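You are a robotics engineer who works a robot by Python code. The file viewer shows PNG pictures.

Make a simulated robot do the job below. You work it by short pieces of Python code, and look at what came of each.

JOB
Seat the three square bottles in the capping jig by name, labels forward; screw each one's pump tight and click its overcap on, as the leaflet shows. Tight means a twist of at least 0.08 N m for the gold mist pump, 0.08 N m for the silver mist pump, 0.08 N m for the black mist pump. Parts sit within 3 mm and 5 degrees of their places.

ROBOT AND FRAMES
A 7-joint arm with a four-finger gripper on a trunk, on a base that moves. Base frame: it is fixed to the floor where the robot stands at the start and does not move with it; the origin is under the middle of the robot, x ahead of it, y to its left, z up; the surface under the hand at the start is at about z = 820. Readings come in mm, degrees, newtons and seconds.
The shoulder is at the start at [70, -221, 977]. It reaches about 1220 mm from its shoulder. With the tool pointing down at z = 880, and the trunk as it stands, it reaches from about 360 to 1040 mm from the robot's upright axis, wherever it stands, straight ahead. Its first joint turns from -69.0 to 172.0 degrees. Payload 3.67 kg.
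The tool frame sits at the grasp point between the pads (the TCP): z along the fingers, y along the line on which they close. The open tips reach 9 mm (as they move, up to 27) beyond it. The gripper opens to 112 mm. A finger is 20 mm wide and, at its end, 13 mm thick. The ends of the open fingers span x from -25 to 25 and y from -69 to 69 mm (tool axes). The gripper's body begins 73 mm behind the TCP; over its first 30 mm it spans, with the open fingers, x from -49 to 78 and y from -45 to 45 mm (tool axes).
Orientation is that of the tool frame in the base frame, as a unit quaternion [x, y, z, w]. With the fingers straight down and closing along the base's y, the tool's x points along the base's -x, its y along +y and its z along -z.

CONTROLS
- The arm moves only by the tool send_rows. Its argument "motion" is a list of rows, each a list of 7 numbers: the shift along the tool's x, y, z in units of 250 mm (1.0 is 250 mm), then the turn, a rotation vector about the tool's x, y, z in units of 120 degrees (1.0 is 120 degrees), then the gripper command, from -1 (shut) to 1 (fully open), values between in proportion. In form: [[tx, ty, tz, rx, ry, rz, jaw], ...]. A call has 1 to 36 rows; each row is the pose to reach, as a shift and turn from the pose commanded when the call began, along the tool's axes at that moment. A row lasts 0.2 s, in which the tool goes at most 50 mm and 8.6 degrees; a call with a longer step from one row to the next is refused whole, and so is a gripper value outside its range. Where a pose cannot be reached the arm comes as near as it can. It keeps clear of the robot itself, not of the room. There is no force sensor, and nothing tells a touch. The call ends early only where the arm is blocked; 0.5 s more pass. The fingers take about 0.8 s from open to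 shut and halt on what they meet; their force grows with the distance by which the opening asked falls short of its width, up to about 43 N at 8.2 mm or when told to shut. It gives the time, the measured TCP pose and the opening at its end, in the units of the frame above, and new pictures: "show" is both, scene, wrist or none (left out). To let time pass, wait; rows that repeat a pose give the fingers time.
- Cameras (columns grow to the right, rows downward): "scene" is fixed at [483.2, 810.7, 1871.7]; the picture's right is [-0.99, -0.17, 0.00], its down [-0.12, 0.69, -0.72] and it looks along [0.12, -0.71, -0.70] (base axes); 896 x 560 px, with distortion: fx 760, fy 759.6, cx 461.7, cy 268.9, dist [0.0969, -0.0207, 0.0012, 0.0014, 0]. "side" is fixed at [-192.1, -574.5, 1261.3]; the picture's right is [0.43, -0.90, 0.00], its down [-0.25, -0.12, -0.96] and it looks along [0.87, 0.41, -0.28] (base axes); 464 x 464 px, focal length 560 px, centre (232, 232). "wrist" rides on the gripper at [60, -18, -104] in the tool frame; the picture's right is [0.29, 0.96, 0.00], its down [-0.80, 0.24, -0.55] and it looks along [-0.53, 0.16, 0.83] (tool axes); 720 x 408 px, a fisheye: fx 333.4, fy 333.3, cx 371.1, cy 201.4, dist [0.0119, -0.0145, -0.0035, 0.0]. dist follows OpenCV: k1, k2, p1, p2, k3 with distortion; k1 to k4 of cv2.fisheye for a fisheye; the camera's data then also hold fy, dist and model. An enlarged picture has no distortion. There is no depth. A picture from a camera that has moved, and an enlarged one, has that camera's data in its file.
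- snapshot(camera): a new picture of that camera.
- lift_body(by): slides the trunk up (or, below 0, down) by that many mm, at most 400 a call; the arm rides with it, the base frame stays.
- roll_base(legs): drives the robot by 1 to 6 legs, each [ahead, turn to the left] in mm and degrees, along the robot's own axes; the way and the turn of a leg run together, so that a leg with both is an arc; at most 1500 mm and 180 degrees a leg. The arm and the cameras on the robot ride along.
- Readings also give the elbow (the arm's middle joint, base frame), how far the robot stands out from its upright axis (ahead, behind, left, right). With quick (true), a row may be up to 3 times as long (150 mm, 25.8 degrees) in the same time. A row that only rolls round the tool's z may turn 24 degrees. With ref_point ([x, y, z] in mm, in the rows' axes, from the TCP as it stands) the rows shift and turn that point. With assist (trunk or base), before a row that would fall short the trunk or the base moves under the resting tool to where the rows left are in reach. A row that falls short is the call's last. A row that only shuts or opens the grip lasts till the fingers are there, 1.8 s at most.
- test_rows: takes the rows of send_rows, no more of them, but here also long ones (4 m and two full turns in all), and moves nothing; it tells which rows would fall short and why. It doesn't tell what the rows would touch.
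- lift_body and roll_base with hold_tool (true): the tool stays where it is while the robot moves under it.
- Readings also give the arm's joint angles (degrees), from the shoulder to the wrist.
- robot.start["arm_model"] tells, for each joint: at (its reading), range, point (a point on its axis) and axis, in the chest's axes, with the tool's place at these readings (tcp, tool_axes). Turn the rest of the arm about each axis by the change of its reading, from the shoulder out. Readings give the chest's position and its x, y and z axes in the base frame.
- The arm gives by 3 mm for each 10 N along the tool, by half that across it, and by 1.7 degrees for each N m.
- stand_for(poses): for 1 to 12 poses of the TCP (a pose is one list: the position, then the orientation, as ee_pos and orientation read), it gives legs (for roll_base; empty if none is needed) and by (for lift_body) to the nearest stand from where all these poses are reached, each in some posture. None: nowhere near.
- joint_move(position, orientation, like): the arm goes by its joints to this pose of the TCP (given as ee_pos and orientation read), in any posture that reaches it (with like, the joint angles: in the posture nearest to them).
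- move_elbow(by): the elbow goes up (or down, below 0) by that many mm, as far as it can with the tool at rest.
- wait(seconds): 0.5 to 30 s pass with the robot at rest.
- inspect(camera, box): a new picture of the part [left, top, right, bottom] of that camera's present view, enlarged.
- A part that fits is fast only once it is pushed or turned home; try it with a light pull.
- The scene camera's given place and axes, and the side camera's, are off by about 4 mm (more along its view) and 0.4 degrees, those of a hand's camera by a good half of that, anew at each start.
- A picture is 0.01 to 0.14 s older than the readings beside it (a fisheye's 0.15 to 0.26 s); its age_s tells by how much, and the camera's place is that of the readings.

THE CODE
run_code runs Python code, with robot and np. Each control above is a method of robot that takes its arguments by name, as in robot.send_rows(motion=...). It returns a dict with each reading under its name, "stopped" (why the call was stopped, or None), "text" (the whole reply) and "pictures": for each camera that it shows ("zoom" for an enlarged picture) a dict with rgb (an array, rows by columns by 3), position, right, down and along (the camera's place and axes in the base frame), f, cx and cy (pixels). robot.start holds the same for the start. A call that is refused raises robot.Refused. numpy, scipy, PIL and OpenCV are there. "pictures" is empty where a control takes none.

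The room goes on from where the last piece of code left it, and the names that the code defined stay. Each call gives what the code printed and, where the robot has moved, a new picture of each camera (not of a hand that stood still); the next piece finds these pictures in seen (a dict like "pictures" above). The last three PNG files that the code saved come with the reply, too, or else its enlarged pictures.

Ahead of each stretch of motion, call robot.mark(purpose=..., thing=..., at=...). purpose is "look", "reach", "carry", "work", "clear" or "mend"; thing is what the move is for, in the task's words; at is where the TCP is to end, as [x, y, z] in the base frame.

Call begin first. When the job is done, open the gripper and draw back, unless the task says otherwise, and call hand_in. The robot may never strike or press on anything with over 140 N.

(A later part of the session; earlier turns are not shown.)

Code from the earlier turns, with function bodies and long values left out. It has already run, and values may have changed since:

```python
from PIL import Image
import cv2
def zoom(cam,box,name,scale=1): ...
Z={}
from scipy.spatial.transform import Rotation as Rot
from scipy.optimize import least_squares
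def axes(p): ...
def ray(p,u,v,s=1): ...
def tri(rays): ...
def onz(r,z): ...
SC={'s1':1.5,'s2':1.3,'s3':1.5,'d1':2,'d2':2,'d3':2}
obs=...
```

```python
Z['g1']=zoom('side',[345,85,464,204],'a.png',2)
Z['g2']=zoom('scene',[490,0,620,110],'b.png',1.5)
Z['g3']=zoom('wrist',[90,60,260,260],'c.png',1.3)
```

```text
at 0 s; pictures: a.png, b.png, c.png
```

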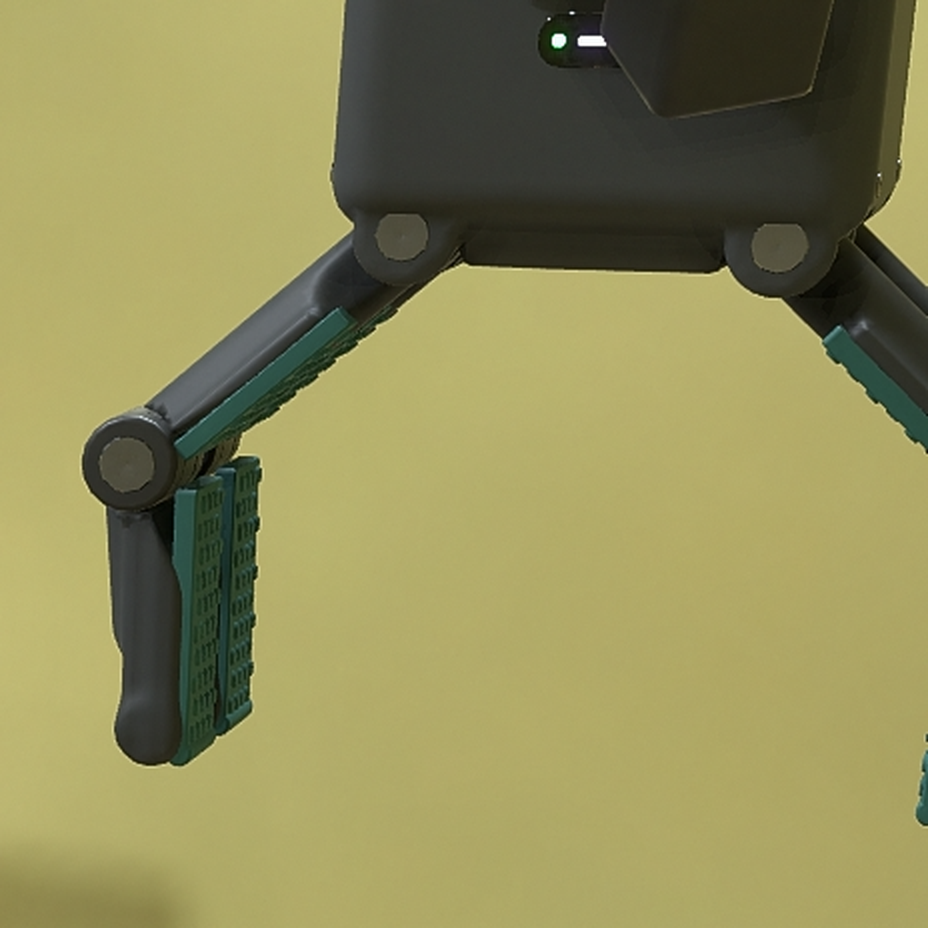

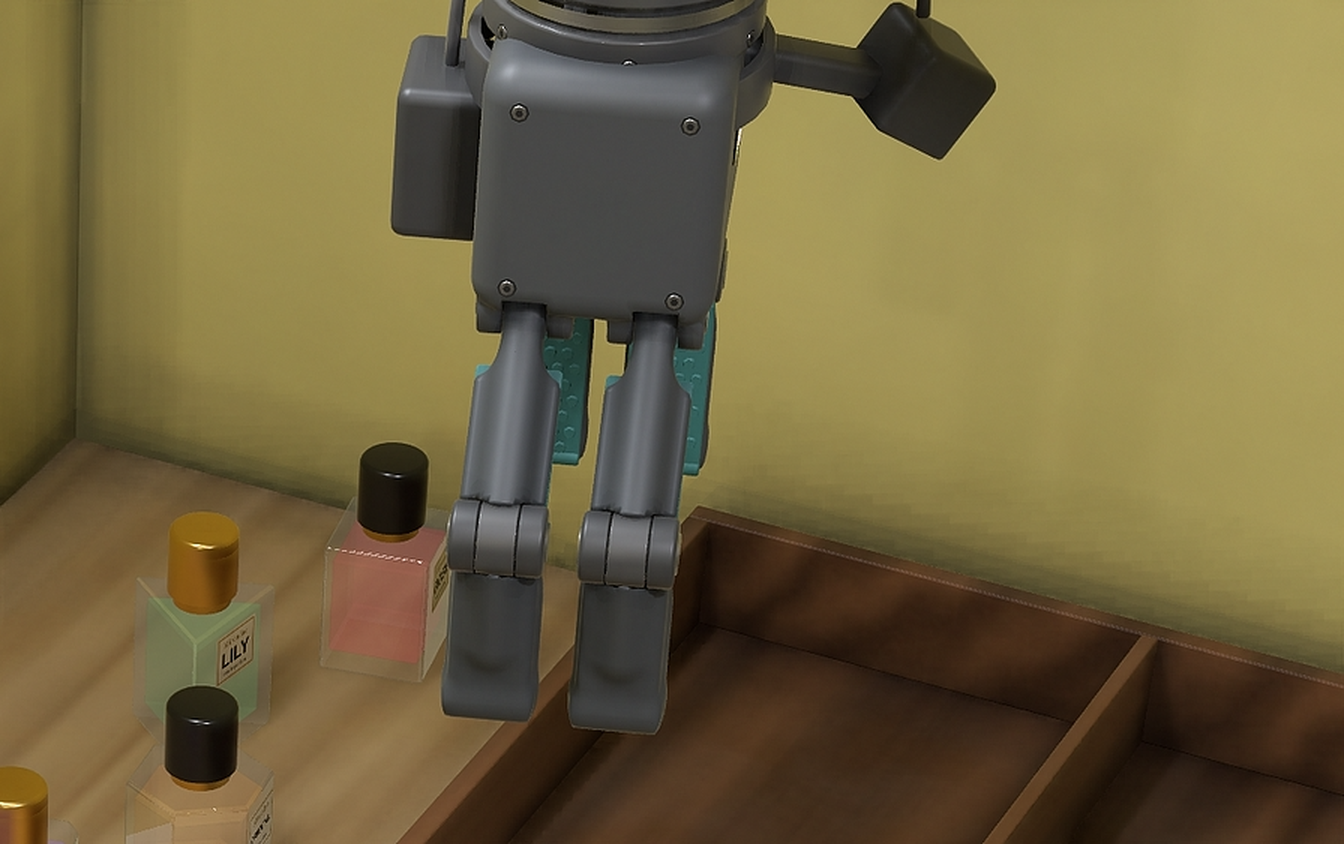

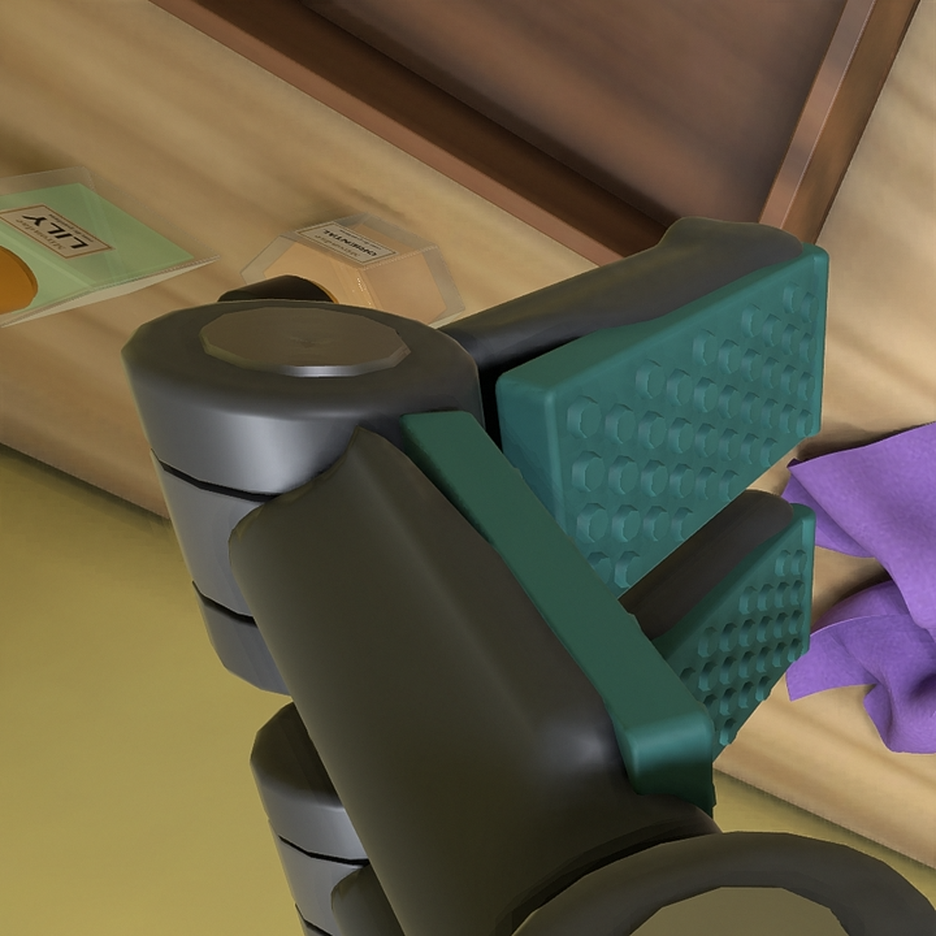

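```python
SC.update({'w1':2,'w2':2,'g1':2,'g2':1.5,'g3':1.3})
CAM={'s1':'scene','s2':'scene','s3':'scene','g2':'scene','d1':'side','d2':'side','d3':'side','g1':'side','w1':'wrist','w2':'wrist','g3':'wrist'}
add={'cBR':('w1',271,662),'cFR':('w1',435,517),'cFL':('w1',532,622),'cBL':('w1',371,757),'lBR':('w1',450,831),'lFR':('w1',612,701),'lFL':('w1',699,796),'lBL':('w1',541,917),
'rBR':('w1',612,985),'rFR':('w1',773,867),'rFL':('w1',853,951),'rBL':('w1',694,1062),'jBR':('w1',166,665),'jFR':('w1',534,332),'jBL':('w1',678,1135),'Sg_tip':('w1',806,1315),'nC':('w1',570,1248),'capB':('w1',790,1269),
'kFR':('w2',379,971),'kBR':('w2',223,1128),'h3':('w2',421,1136),'Bk_tip':('w2',807,822)}
for k,v in add.items(): obs[k].append(v)
obs['jFL']=[('s3',656,742),('w1',1033,890)]
del obs['kfootFR']
COR={'scene':np.zeros(6),'side':np.zeros(6),'wrist':np.zeros(6)}
def campose(p,cam,cor=None):
    c=(COR if cor is None else cor)[cam]; A=axes(p)
    return np.array(p['position'],float)+c[:3]@A, Rot.from_rotvec(np.radians(c[3:])).as_matrix()@A
def cray(k,u,v,cor=None):
    p=Z[k];o,A=campose(p,CAM[k],cor);s=SC[k]
    d=np.array([(u/s-p['cx'])/p['f'],(v/s-p['cy'])/p['f'],1.0])@A
    return o,d/np.linalg.norm(d)
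def proj(k,P,cor=None):
    p=Z[k];o,A=campose(p,CAM[k],cor);s=SC[k]
    q=(np.asarray(P,float)-o)@A.T
    return np.stack([(q[...,0]/q[...,2]*p['f']+p['cx'])*s,(q[...,1]/q[...,2]*p['f']+p['cy'])*s],-1)
def T(*o): return tri([cray(*x) for x in o])
LEVEL=[[k for k in obs if k[0] in 'jrlc' and len(k)==3],['kBL','kFL','kFR','kBR','h1','h2','h3']]
KNOWN={}
def BA(verbose=True):
    names=list(obs); P0=np.array([T(*obs[k])[0] if len(obs[k])>1 else KNOWN[k][0] for k in names])
    cams=['scene','side','wrist']
    def res(x):
        cor={c:x[6*i:6*i+6] for i,c in enumerate(cams)}; P=x[18:].reshape(-1,3); r=[]
        cp={k:campose(Z[k],CAM[k],cor) for k in {o[0] for n in names for o in obs[n]}}
        for n,X in zip(names,P):
            for k,u,v in obs[n]:
                p=Z[k];o,A=cp[k];s=SC[k];q=A@(X-o)
                e=np.array([q[0]/q[2]-(u/s-p['cx'])/p['f'],q[1]/q[2]-(v/s-p['cy'])/p['f']])*q[2]*q[2]/np.linalg.norm(q)
                r+=list(e/0.25)
            if n in KNOWN: r+=list((X-KNOWN[n][0])/KNOWN[n][1])
        for g in LEVEL:
            z=np.array([P[names.index(n),2] for n in g]); r+=list((z-z.mean())/0.1)
        for c,(sp,sr) in zip(cams,[(3,0.3),(3,0.3),(1.6,0.17)]):
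            r+=list(cor[c]/np.array([sp,sp,sp*1.5,sr,sr,sr]))
        return np.array(r)
    s=least_squares(res,np.r_[np.concatenate([COR[c] for c in cams]),P0.ravel()],loss='soft_l1',f_scale=2)
    for i,c in enumerate(cams): COR[c]=s.x[6*i:6*i+6]
    PT=dict(zip(names,s.x[18:].reshape(-1,3)))
    if verbose:
        for c in cams: print(c,np.round(COR[c],2).tolist())
        for n in names: print(n,PT[n],[round(float(np.linalg.norm(np.cross(PT[n]-cray(*o)[0],cray(*o)[1]))),1) for o in obs[n]])
    return PT
PT=BA()
# gripper geometry from side picture: plane tool x=+25 -> base x=527.5
def onx(r,x): o,d=r; return o+d*(x-o[0])/d[0]
tcp0=np.array(robot.start['ee_pos'])
for n,(u,v,x) in {'pivL':(402,236,25),'pivR':(779,247,25),'knuck':(127,464,25),'padtop':(195,490,25),'padtip':(186,764,25),'tipout':(115,730,25),'tipend':(150,765,25)}.items():
    print(n,(onx(cray('g1',u,v),tcp0[0]-x)-tcp0)*[-1,1,-1])
def ony(r,y): o,d=r; return o+d*(y-o[1])/d[1]
for n,(u,v) in {'a':(442,690),'b':(536,692),'c':(570,700),'d':(665,704),'ka':(448,540),'kb':(548,543),'kc':(579,550),'kd':(680,553)}.items():
    print(n,(ony(cray('g2',u,v),tcp0[1]+66)-tcp0)*[-1,1,-1])
```

```text
scene [-0.5, 2.31, 3.73, 0.01, 0.11, -0.04]
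side [-0.09, -0.99, -2.58, -0.13, 0.03, -0.09]
wrist [-0.09, 0.28, -0.65, -0.01, 0.08, 0.06]
jBL [617.4 -29.6 853.5] [0.3, 0.3, 0.1]
jBR [ 553.2 -218.7  853.5] [0.2, 0.2, 0.1]
jFR [ 478.2 -193.1  853.5] [0.2, 0.3, 0.1]
rBL [599.9 -41.5 853.5] [0.2, 0.2, 0.2]
rBR [588.3 -75.2 853.6] [0.2, 0.2, 0.2]
rFR [554.2 -64.2 853.6] [0.2, 0.1, 0.4]
rFL [565.9 -30.  853.6] [0.2, 0.2, 0.0]
lBL [ 579.  -103.   853.5] [0.2, 0.2, 0.1]
lBR [ 567.4 -137.   853.6] [0.1, 0.2, 0.0]
lFR [ 533.4 -125.7  853.6] [0.1, 0.1, 0.3]
lFL [545.2 -91.5 853.5] [0.1, 0.1, 0.2]
cBL [ 558.  -164.7  853.5] [0.1, 0.2, 0.1]
cBR [ 546.4 -198.7  853.6] [0.1, 0.1, 0.0]
cFR [ 512.2 -187.   853.5] [0.0, 0.1, 0.1]
cFL [ 524.  -153.1  853.5] [0.1, 0.1, 0.2]
kBL [ 728.6 -173.1  873.6] [0.3, 0.2]
kFL [ 698.3 -162.9  873.6] [0.2, 0.2]
kFR [ 647.3 -314.   873.6] [0.4, 0.1, 0.2]
kBR [ 677.2 -324.2  873.6] [0.1, 0.2, 0.2]
h1 [ 705.9 -191.4  873.7] [0.2, 0.3]
h2 [ 688.1 -243.5  873.7] [0.2, 0.1]
h3 [ 670.5 -295.7  873.6] [0.2, 0.2, 0.2]
Sg_tip [644.9  17.5 871.3] [0.1, 0.3, 0.6]
Gd_tip [ 659.7 -150.8  838.1] [0.1, 0.1]
Bk_tip [ 620.9 -246.8  838.1] [0.1, 0.3, 0.4]
Bk_head [ 551.8 -246.1  838. ] [0.1, 0.1]
Gd_head [615.2 -97.8 839.5] [0.1, 0.1]
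capB [638.8  14.7 863.3] [0.1, 0.1, 0.4]
capG [ 737.5 -127.7  863.6] [0.1, 0.1]
nR [730.7 -62.7 893.8] [0.1, 0.1]
nC [636.6 -77.7 893.2] [0.2, 0.1, 0.6]
nL [ 606.8 -270.8  893.5] [0.1, 0.1]
jFL [542.2  -4.3 853.5] [0.1, 0.1]
pivL [ 25.   26.7 -79.3]
pivR [ 25.  -29.5 -79.3]
knuck [ 25.   67.9 -41.3]
padtop [ 25.   56.6 -37.6]
padtip [25.  55.1  7.7]
tipout [25.  67.2  2.9]
tipend [25.  61.   8.3]
a [-26.9  66.    0.4]
b [-4.9 66.  -1.2]
c [ 3.2 66.   0.1]
d [25.4 66.  -1.1]
ka [-27.7  66.  -38.7]
kb [ -4.7  66.  -40.2]
kc [  2.5  66.  -39. ]
kd [ 25.6  66.  -40.5]
at 0 s; pictures: none, as the robot has not moved
```

```python
from PIL import ImageDraw
def shot(k,cam,box,s=1):
    r=robot.inspect(camera=cam,box=[float(b) for b in box]); Z[k]=r['pictures']['zoom']; CAM[k]=cam; SC[k]=s; return Z[k]
def fullpic(cam): 
    return robot.snapshot(camera=cam)['pictures'][cam]
FULL=dict(robot.start['pictures'])
def fproj(cam,P,p=None):
    p=FULL[cam] if p is None else p;o,A=campose(p,cam);q=A@(np.asarray(P,float)-o);x,y=q[0]/q[2],q[1]/q[2]
    if p.get('model')=='fisheye':
        r=np.hypot(q[0],q[1]);t=np.arctan2(r,q[2]);k=p['dist'];td=t*(1+k[0]*t**2+k[1]*t**4+k[2]*t**6+k[3]*t**8);x,y=q[0]/r*td,q[1]/r*td
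    elif p.get('model')=='radial':
        k=p['dist'];r2=x*x+y*y;g=1+k[0]*r2+k[1]*r2*r2;x,y=x*g+2*k[2]*x*y+k[3]*(r2+2*x*x),y*g+k[2]*(r2+2*y*y)+2*k[3]*x*y
    return np.array([x*p['f']+p['cx'],y*p['f']+p['cy']]),np.linalg.norm(q)
def look(k,cam,P,half,s=None):
    "enlarge round base point P, half-size in mm"
    if cam=='wrist': FULL['wrist']=fullpic('wrist')
    c,d=fproj(cam,P);h=half*FULL[cam]['f']/d;H,W=FULL[cam]['rgb'].shape[:2]
    hx=h*(1.59 if cam=='scene' else 1)
    b=[max(0,c[0]-hx),max(0,c[1]-h),min(W,c[0]+hx),min(H,c[1]+h)]
    return shot(k,cam,[round(x) for x in b],s or {'scene':1.5,'side':2,'wrist':1.3}[cam])
def show(k,name,lines=(),pts=(),enh=1,crop=None):
    a=Z[k]['rgb'].astype(float)
    if enh!=1:
        m=cv2.GaussianBlur(a,(0,0),25);a=np.clip(m+(a-m)*enh,0,255)
    im=Image.fromarray(a.astype(np.uint8));s=SC[k];im=im.resize((round(im.width*s),round(im.height*s)),Image.LANCZOS);d=ImageDraw.Draw(im)
    for L in lines: d.line([tuple(x-0.5) for x in proj(k,np.array(L))],fill=(255,0,0),width=1)
    for P in pts:
        u,v=proj(k,P)-0.5;d.line([(u-6,v),(u+6,v)],fill=(0,255,0));d.line([(u,v-6),(u,v+6)],fill=(0,255,0))
    if name: im.save(name)
    return im
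def circ(c,r,ax=(0,0,1),n=48):
    ax=np.array(ax,float);ax/=np.linalg.norm(ax);u=np.cross(ax,[1,0,0] if abs(ax[0])<.9 else [0,1,0]);u/=np.linalg.norm(u);v=np.cross(ax,u)
    t=np.linspace(0,2*np.pi,n+1);return np.array(c)+r*(np.outer(np.cos(t),u)+np.outer(np.sin(t),v))
def dirv(a): return np.array([np.cos(np.radians(a)),np.sin(np.radians(a)),0.])
def boxl(c,yaw,w,z0,z1):
    C=[np.array([c[0],c[1],0])+dirv(yaw+45+90*i)*w/2**.5 for i in range(5)]
    return [[x+[0,0,z] for x in C] for z in (z0,z1)]+[[x+[0,0,z0],x+[0,0,z1]] for x in C[:4]]
print('mat z', T(('s2',542,266),('d2',779,620),('w2',301,829)))
for n,o in {'R bottom near':[('s1',469,462)],'R bl':[('s1',356,412)],'R br':[('s1',538,383)],'C bl':[('s1',769,451)],'C br':[('s1',908,451)],'L b':[('s2',668,458)],'Lbr':[('s2',804,425)],'Lbl':[('s2',617,370)],'Ld1':[('d2',430,699)],'Ld2':[('d2',600,695)]}.items():
    print(n,onz(cray(*o[0]),828.5))
look('a','scene',[730.7,-62.7,860],50);show('a','a.png',enh=2.5)
look('b','scene',[636.6,-77.7,860],50);show('b','b.png',enh=2.5)
look('c','scene',[606.8,-270.8,860],50);show('c','c.png',enh=2.5)
print([Z[k]['f'] for k in 'abc'])
```

```text
mat z (array([ 650.1, -312.5,  825.3]), [1.5, 2.2, 1.5])
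R bottom near [721.8 -43.8 828.5]
R bl [752.4 -54.7 828.5]
R br [710.5 -71.4 828.5]
C bl [650.8 -59.4 828.5]
C br [617.5 -65.1 828.5]
L b [ 612.9 -250.3  828.5]
Lbr [ 584.9 -265.6  828.5]
Lbl [ 628.  -276.1  828.5]
Ld1 [ 586.1 -263.6  828.5]
Ld2 [ 601.9 -293.1  828.5]
[7574.6, 7645.7, 8393.1]
at 0 s; pictures: a.png, b.png, c.png
```

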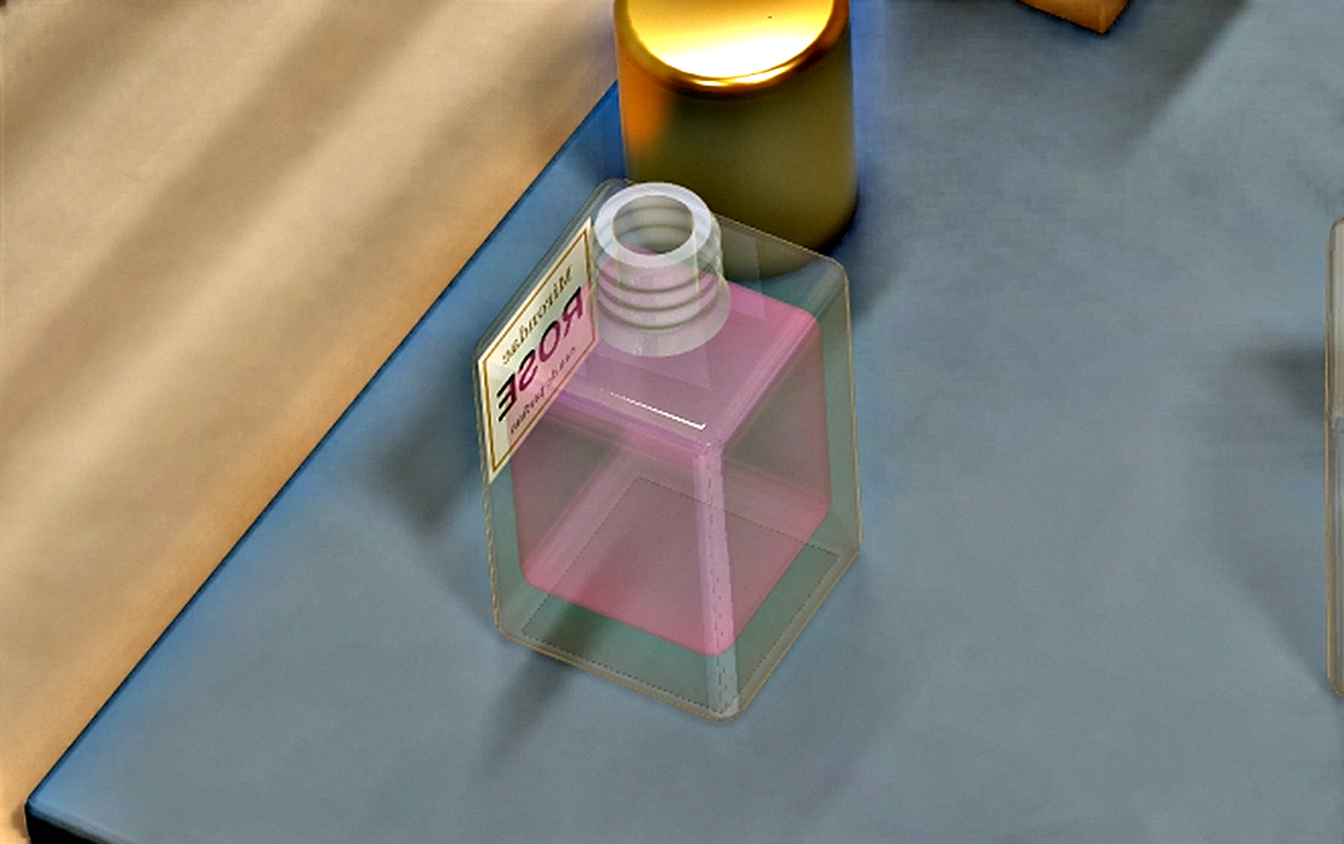

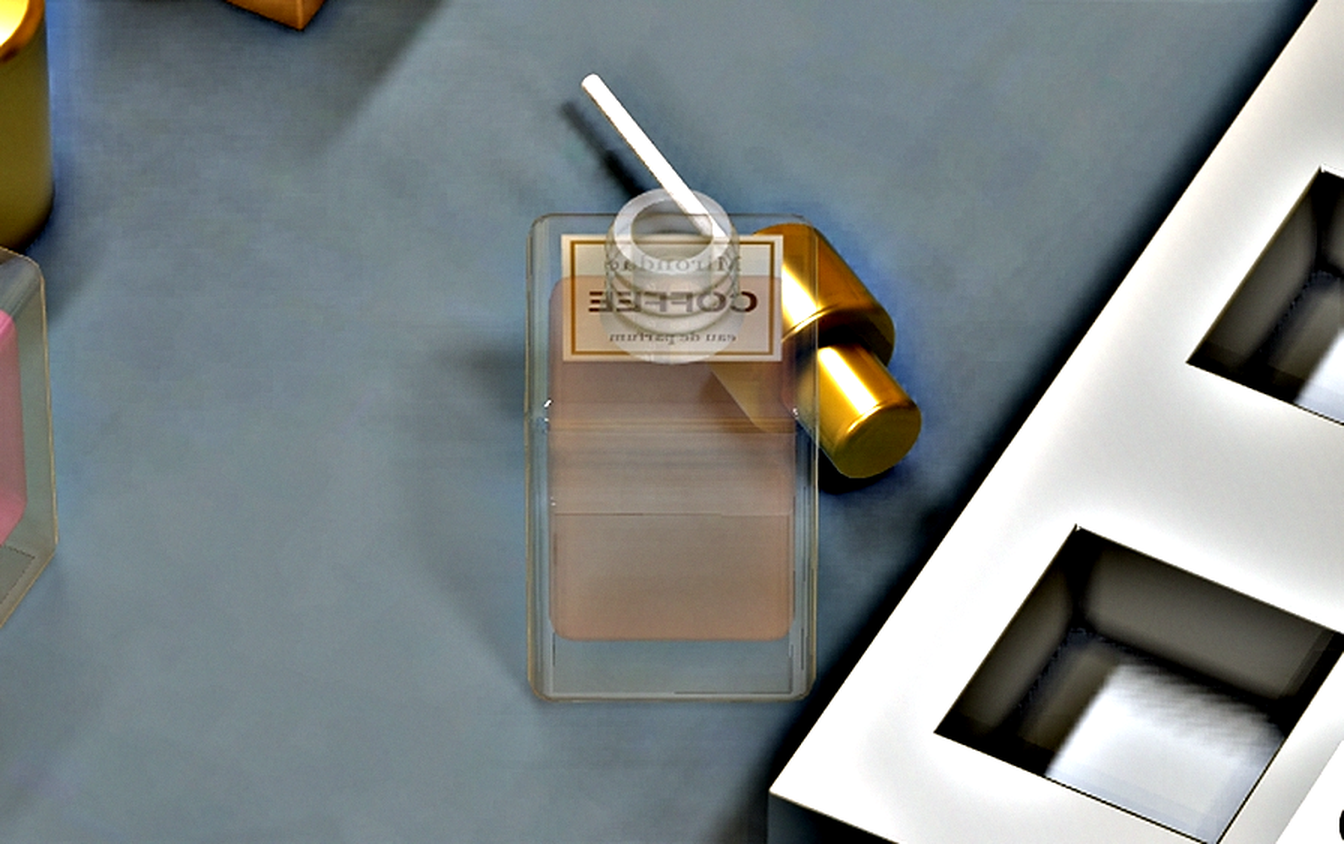

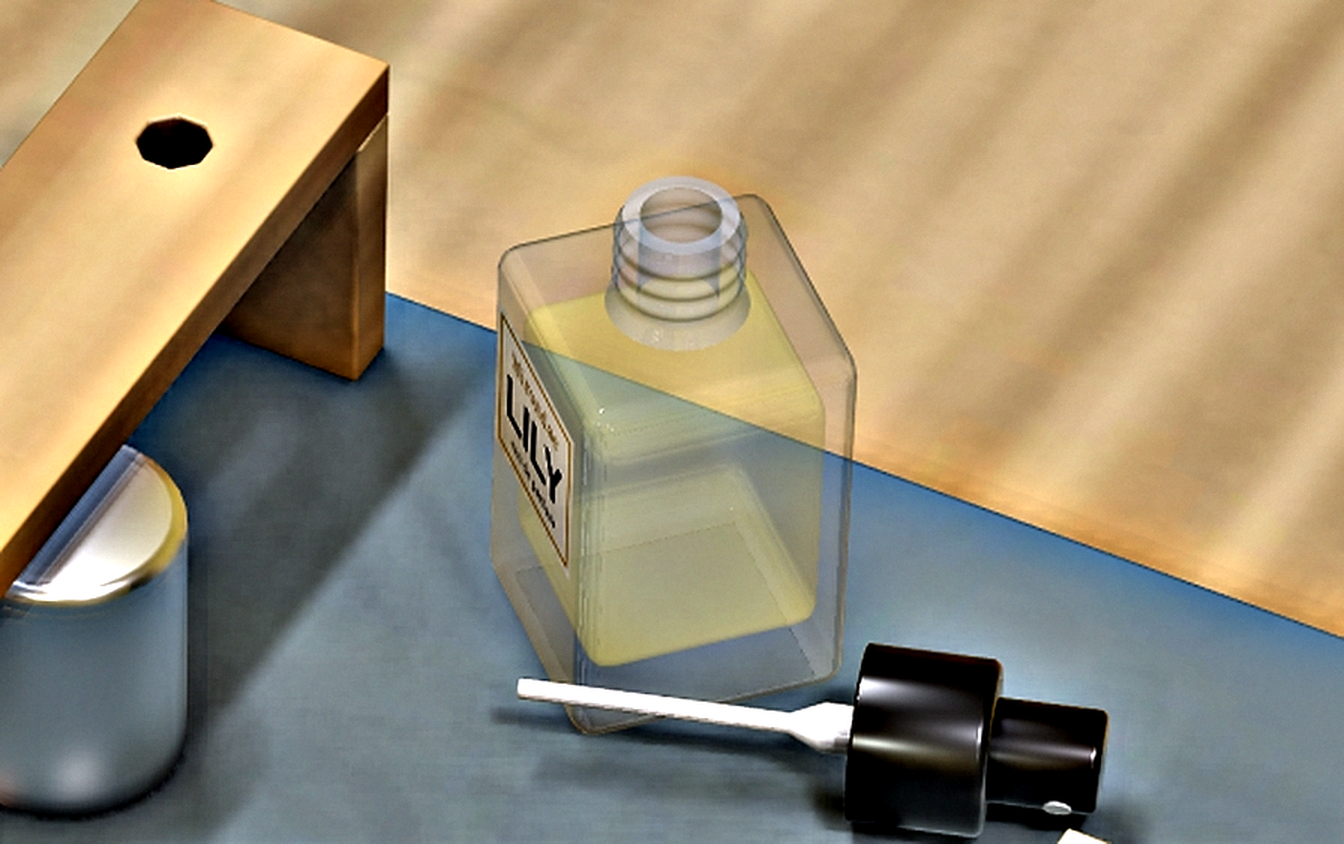

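```python
def edge(k,p1,p2,z):
    a,b=onz(cray(k,*p1),z),onz(cray(k,*p2),z);d=b-a;return np.degrees(np.arctan2(d[1],d[0])),a,b
for k,p1,p2,z in [('a',(510,640),(715,719),827),('a',(740,716),(858,556),827),('a',(720,217),(835,258),879),('a',(478,345),(603,188),879),('b',(545,701),(803,701),827),('b',(545,214),(800,216),879),('c',(512,248),(748,195),879),('c',(765,203),(852,360),879),('c',(590,734),(825,680),827)]:
    print(k,*edge(k,p1,p2,z))
print('mat',T(('c',355,380),('d2',749,612)), T(('c',385,347),('w2',301,829)), T(('s1',127,505),('d1',762,273)),T(('s3',1152,88),('w1',268,19)))
BOT={'R':dict(c=PT['nR'].copy(),yaw=-20),'C':dict(c=PT['nC'].copy(),yaw=-80.3),'L':dict(c=PT['nL'].copy(),yaw=28.5)}
def botl(b,z0=827.3):
    c=b['c'];return boxl(c,b['yaw'],34,z0,z0+52)+[circ([c[0],c[1],z0+66],6.8),circ([c[0],c[1],z0+66],4.8)]
for k,n in zip('abc','RCL'): show(k,k+'.png',botl(BOT[n]),enh=2)
```

```text
a 163.53260417417488 [750.  -52.7 827. ] [723.  -44.7 827. ]
a -107.71107708510897 [720.1 -45.7 827. ] [711.5 -72.8 827. ]
a 164.30115986997353 [727.2 -78.  879. ] [712.4 -73.8 879. ]
a -108.15220776962846 [750.8 -53.3 879. ] [741.9 -80.2 879. ]
b -170.3211446136535 [649.4 -60.6 827. ] [619.2 -65.7 827. ]
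b -170.94052531086186 [654.3 -90.6 879. ] [624.7 -95.3 879. ]
c -151.93118533857896 [ 627.3 -278.   879. ] [ 601.3 -291.8  879. ]
c 118.20145125908118 [ 599.1 -290.8  879. ] [ 585.5 -265.4  879. ]
c -152.24578149142977 [ 613.  -251.8  827. ] [ 586.8 -265.6  827. ]
mat (array([ 650.1, -307.5,  827.8]), [0.1, 0.1]) (array([ 647.4, -313.8,  827.9]), [0.1, 0.1]) (array([800.9, -18.6, 827.1]), [0.7, 0.7]) (array([ 446.4, -256.7,  824.7]), [0.2, 0.2])
at 0 s; pictures: a.png, b.png, c.png
```

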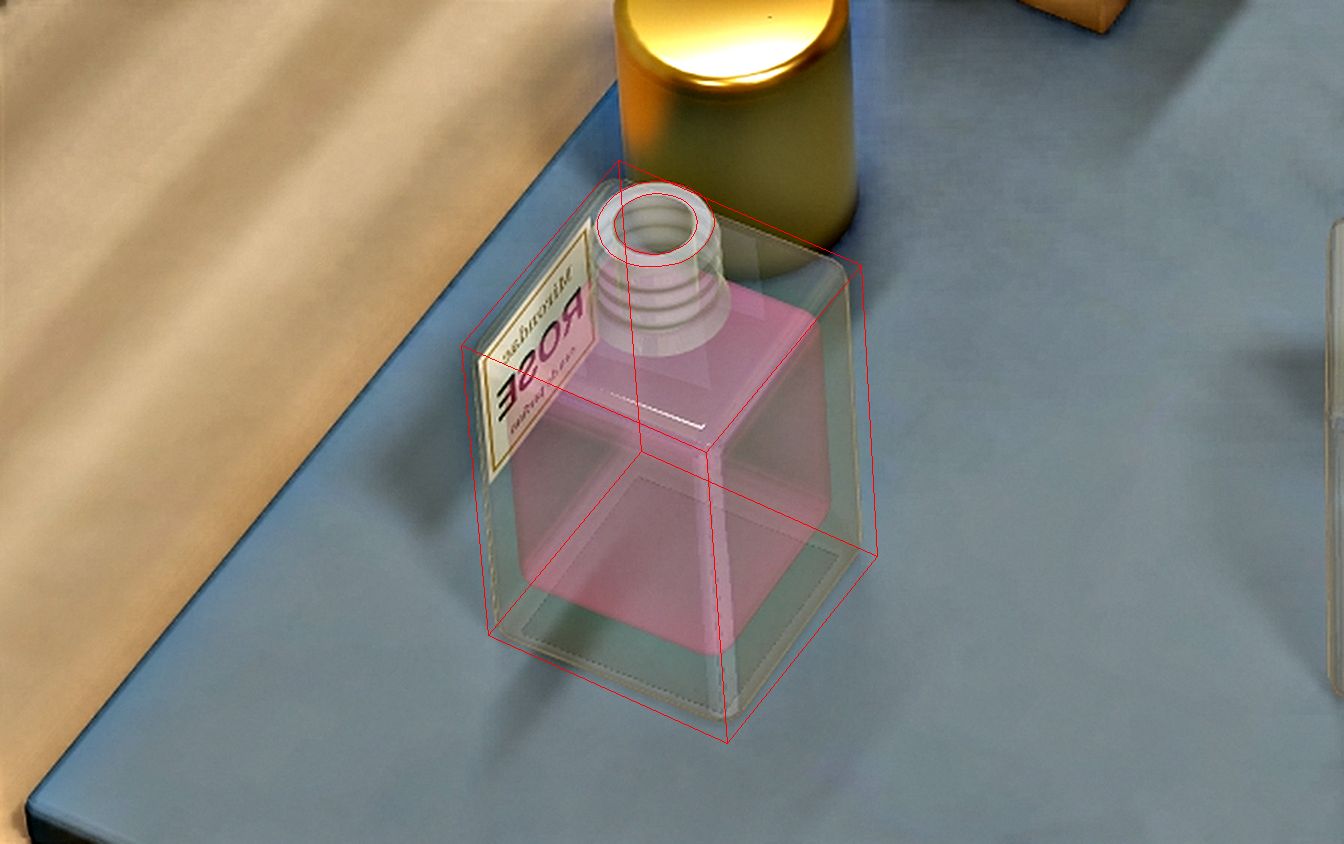

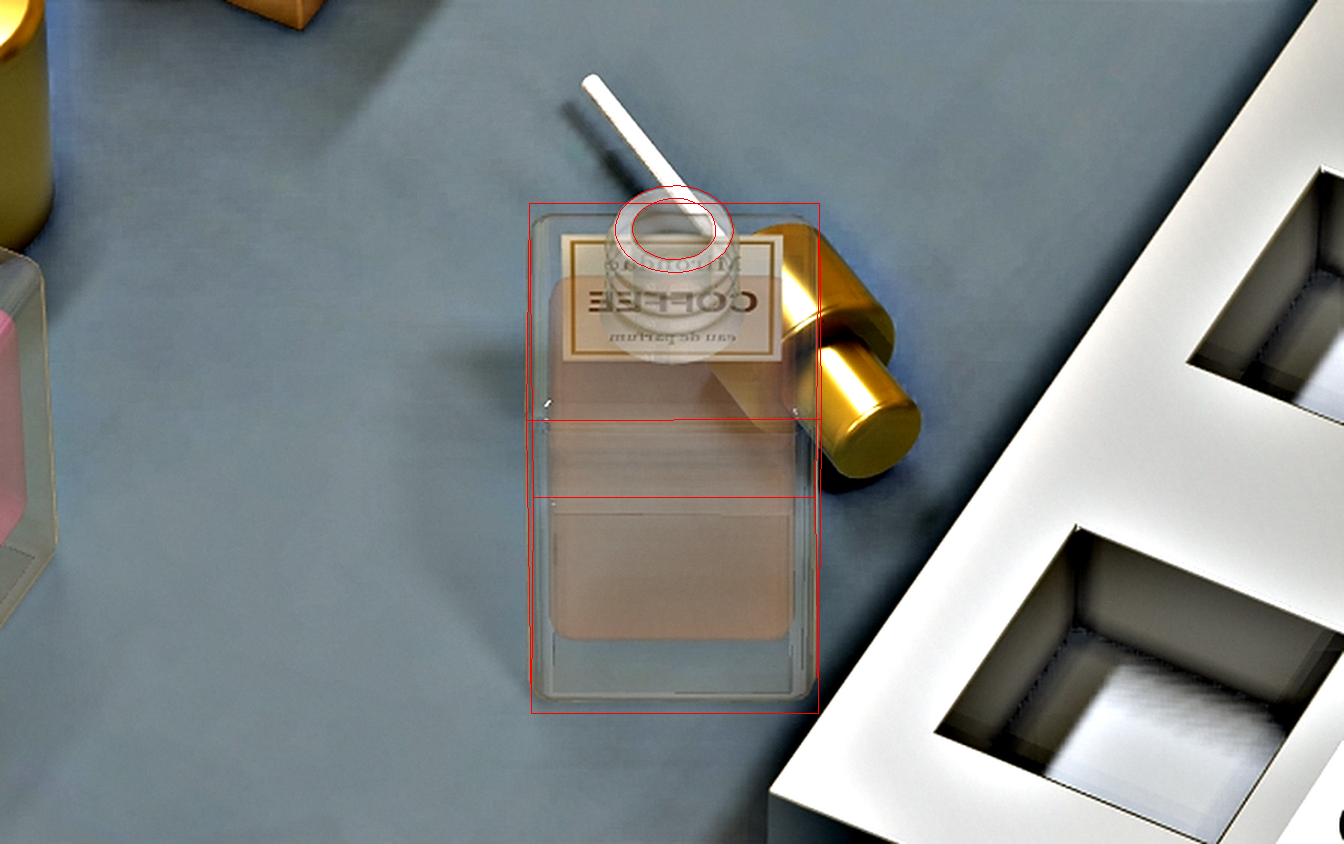

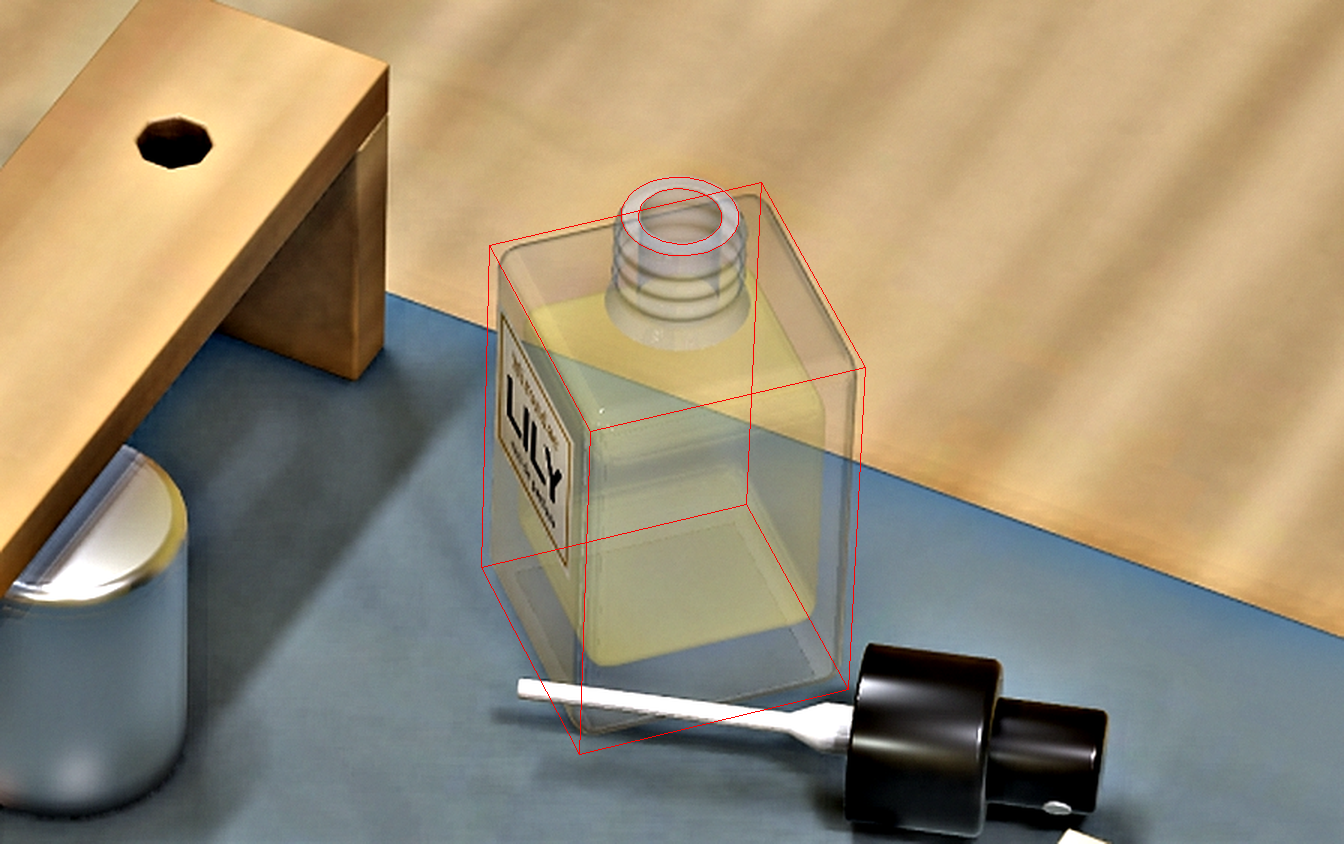

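```python
BOT['R']['yaw']=-17.0;BOT['C']['yaw']=-80.6;BOT['L']['yaw']=28.1
MAT=827.8
def pumpl(head,ax):
    ax=np.array(ax,float);ax/=np.linalg.norm(ax);head=np.array(head,float)
    return [circ(head,6.5,ax),circ(head+ax*13.5,10.5,ax),circ(head+ax*29,10.5,ax),[head,head+ax*69]]
show('c','a.png',pumpl(PT['Bk_head'],PT['Bk_tip']-PT['Bk_head']))
look('e','scene',[665,12,845],45);show('e','b.png',enh=1.3)
look('f','side',[665,12,845],50);show('f','c.png',enh=1.3)
```

```text
at 0 s; pictures: a.png, b.png, c.png
```

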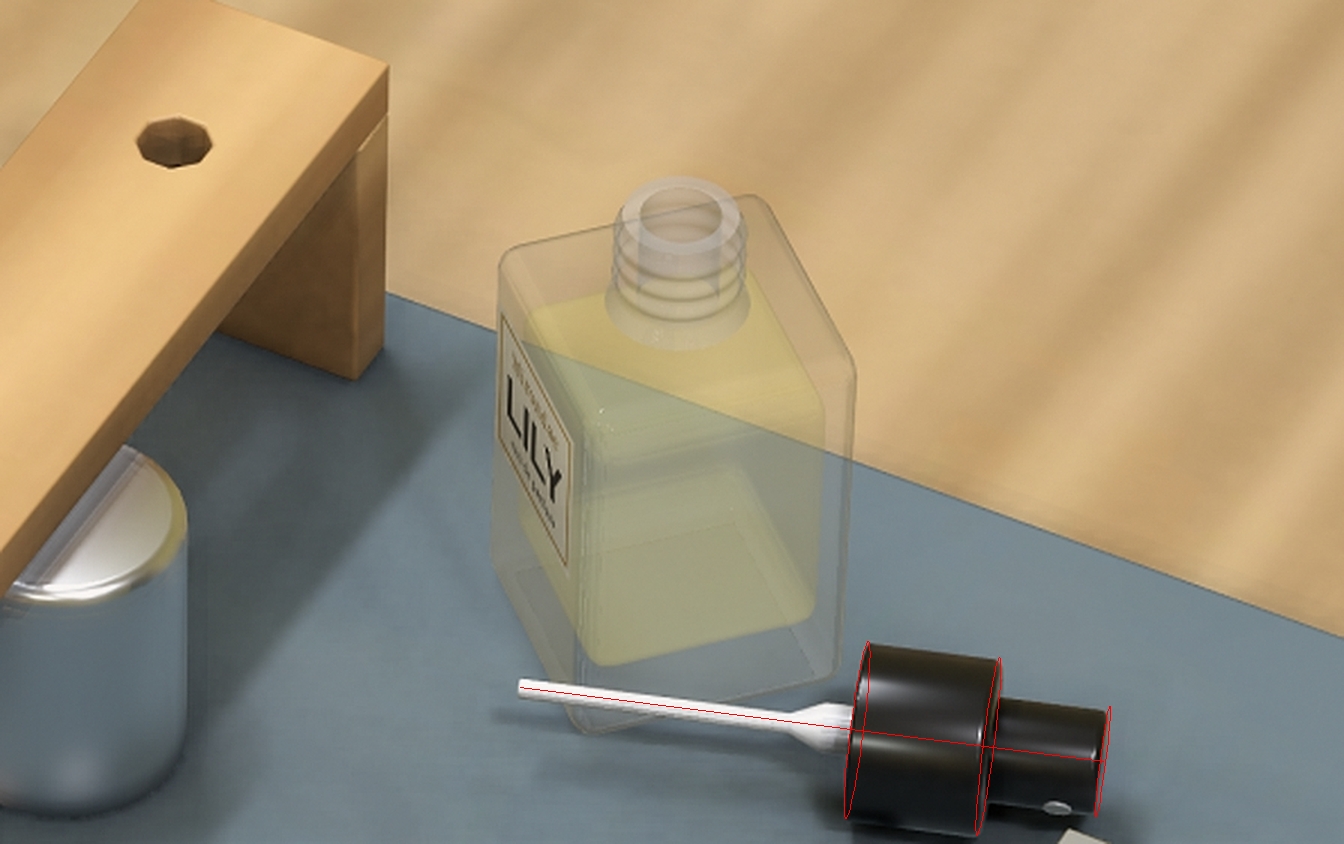

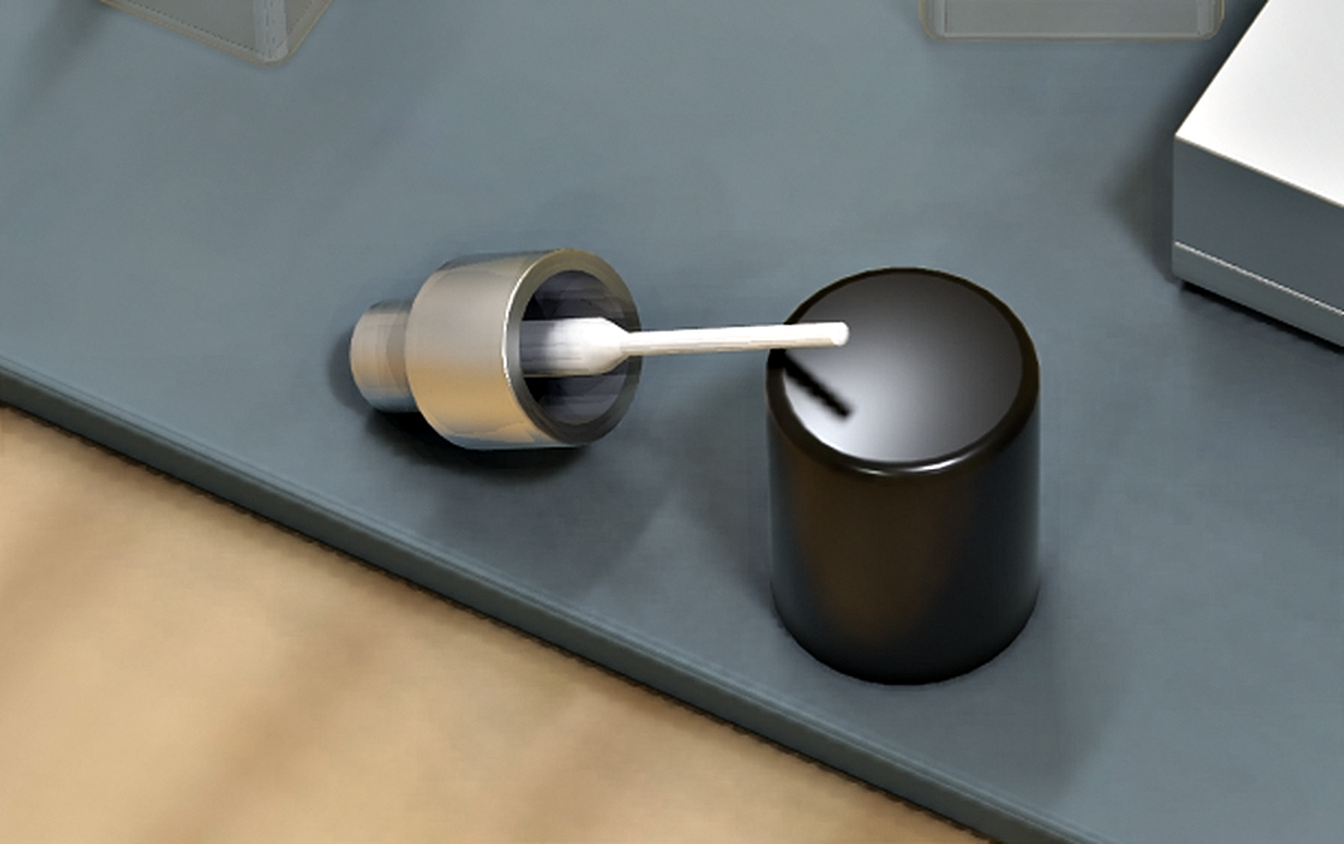

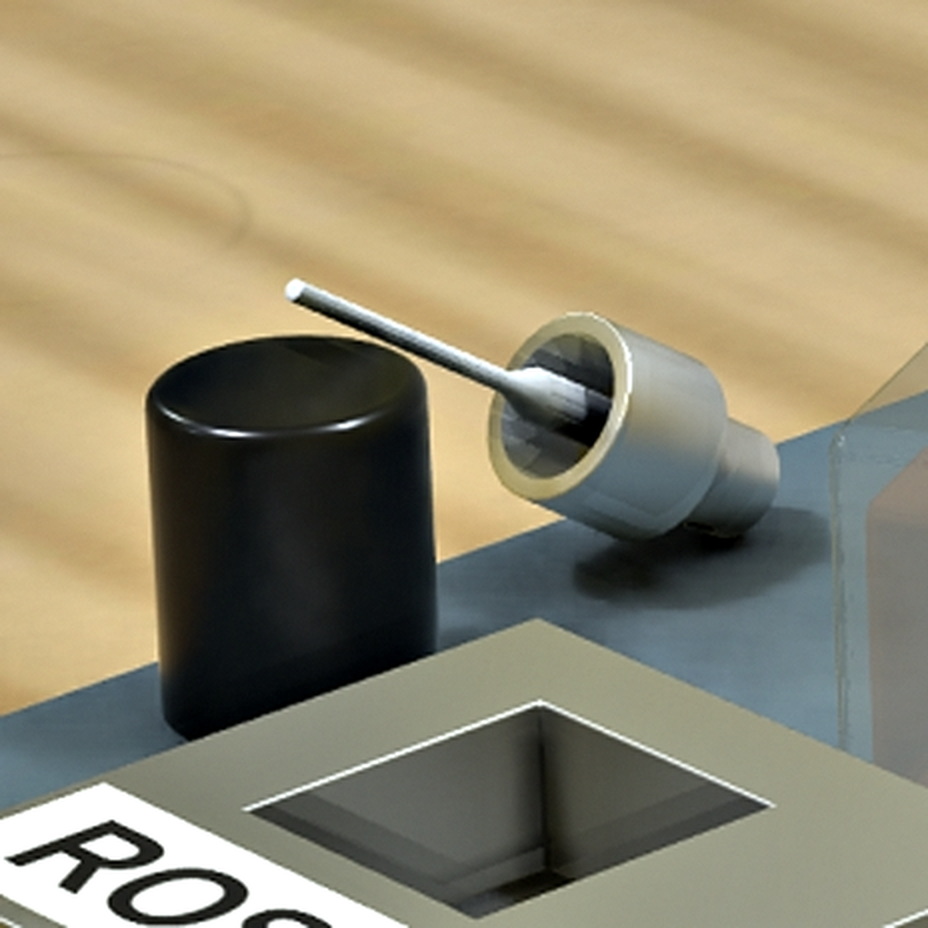

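```python
tipS,e1=T(('e',839,333),('f',295,291)); cbS,e2=T(('e',573,346),('f',560,407)); print(tipS,e1,cbS,e2,np.linalg.norm(tipS-cbS))
axS=(tipS-cbS)/np.linalg.norm(tipS-cbS); print(np.round(axS,3).tolist(),np.degrees(np.arcsin(axS[2])),np.degrees(np.arctan2(axS[1],axS[0])),'head',tipS-69*axS)
print('capB',T(('e',904,366),('f',287,381)))
print('gold', T(('b',591,81),('d3',704,348)),T(('b',878,441),('d3',298,385)))
print('capS',T(('s2',385,341),('d2',490,354)), onz(cray('s2',383,455),MAT))
def capl(c,r=14.3,z1=863.5): return [circ([c[0],c[1],MAT],r),circ([c[0],c[1],z1],r)]
cS=T(('s2',385,341),('d2',490,354))[0]
show('e','a.png',pumpl(tipS-69*axS,axS)+capl(PT['capB']))
show('s2','b.png',capl(cS))
Z['L1']=zoom('scene',[100,120,420,450],'c.png',1.5);CAM['L1']='scene';SC['L1']=1.5
Z['L2']=zoom('side',[150,135,345,300],'x.png',1);CAM['L2']='side';SC['L2']=1
```

```text
[645.3  17.6 871. ] [0.1, 0.1] [676.7   6.3 848.7] [0.1, 0.1] 40.113173803274876
[-0.781, 0.281, 0.557] 33.87190539280709 160.20804813951537 head [699.2  -1.8 832.6]
capB (array([639.1,  14.8, 863.6]), [0.0, 0.0])
gold (array([ 659.7, -150.8,  838.2]), [0.0, 0.0]) (array([615.4, -97.3, 839.1]), [0.1, 0.1])
capS (array([ 673.8, -240.8,  863. ]), [0.2, 0.2]) [ 674.5 -241.5  827.8]
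at 0 s; pictures: b.png, c.png, x.png
```

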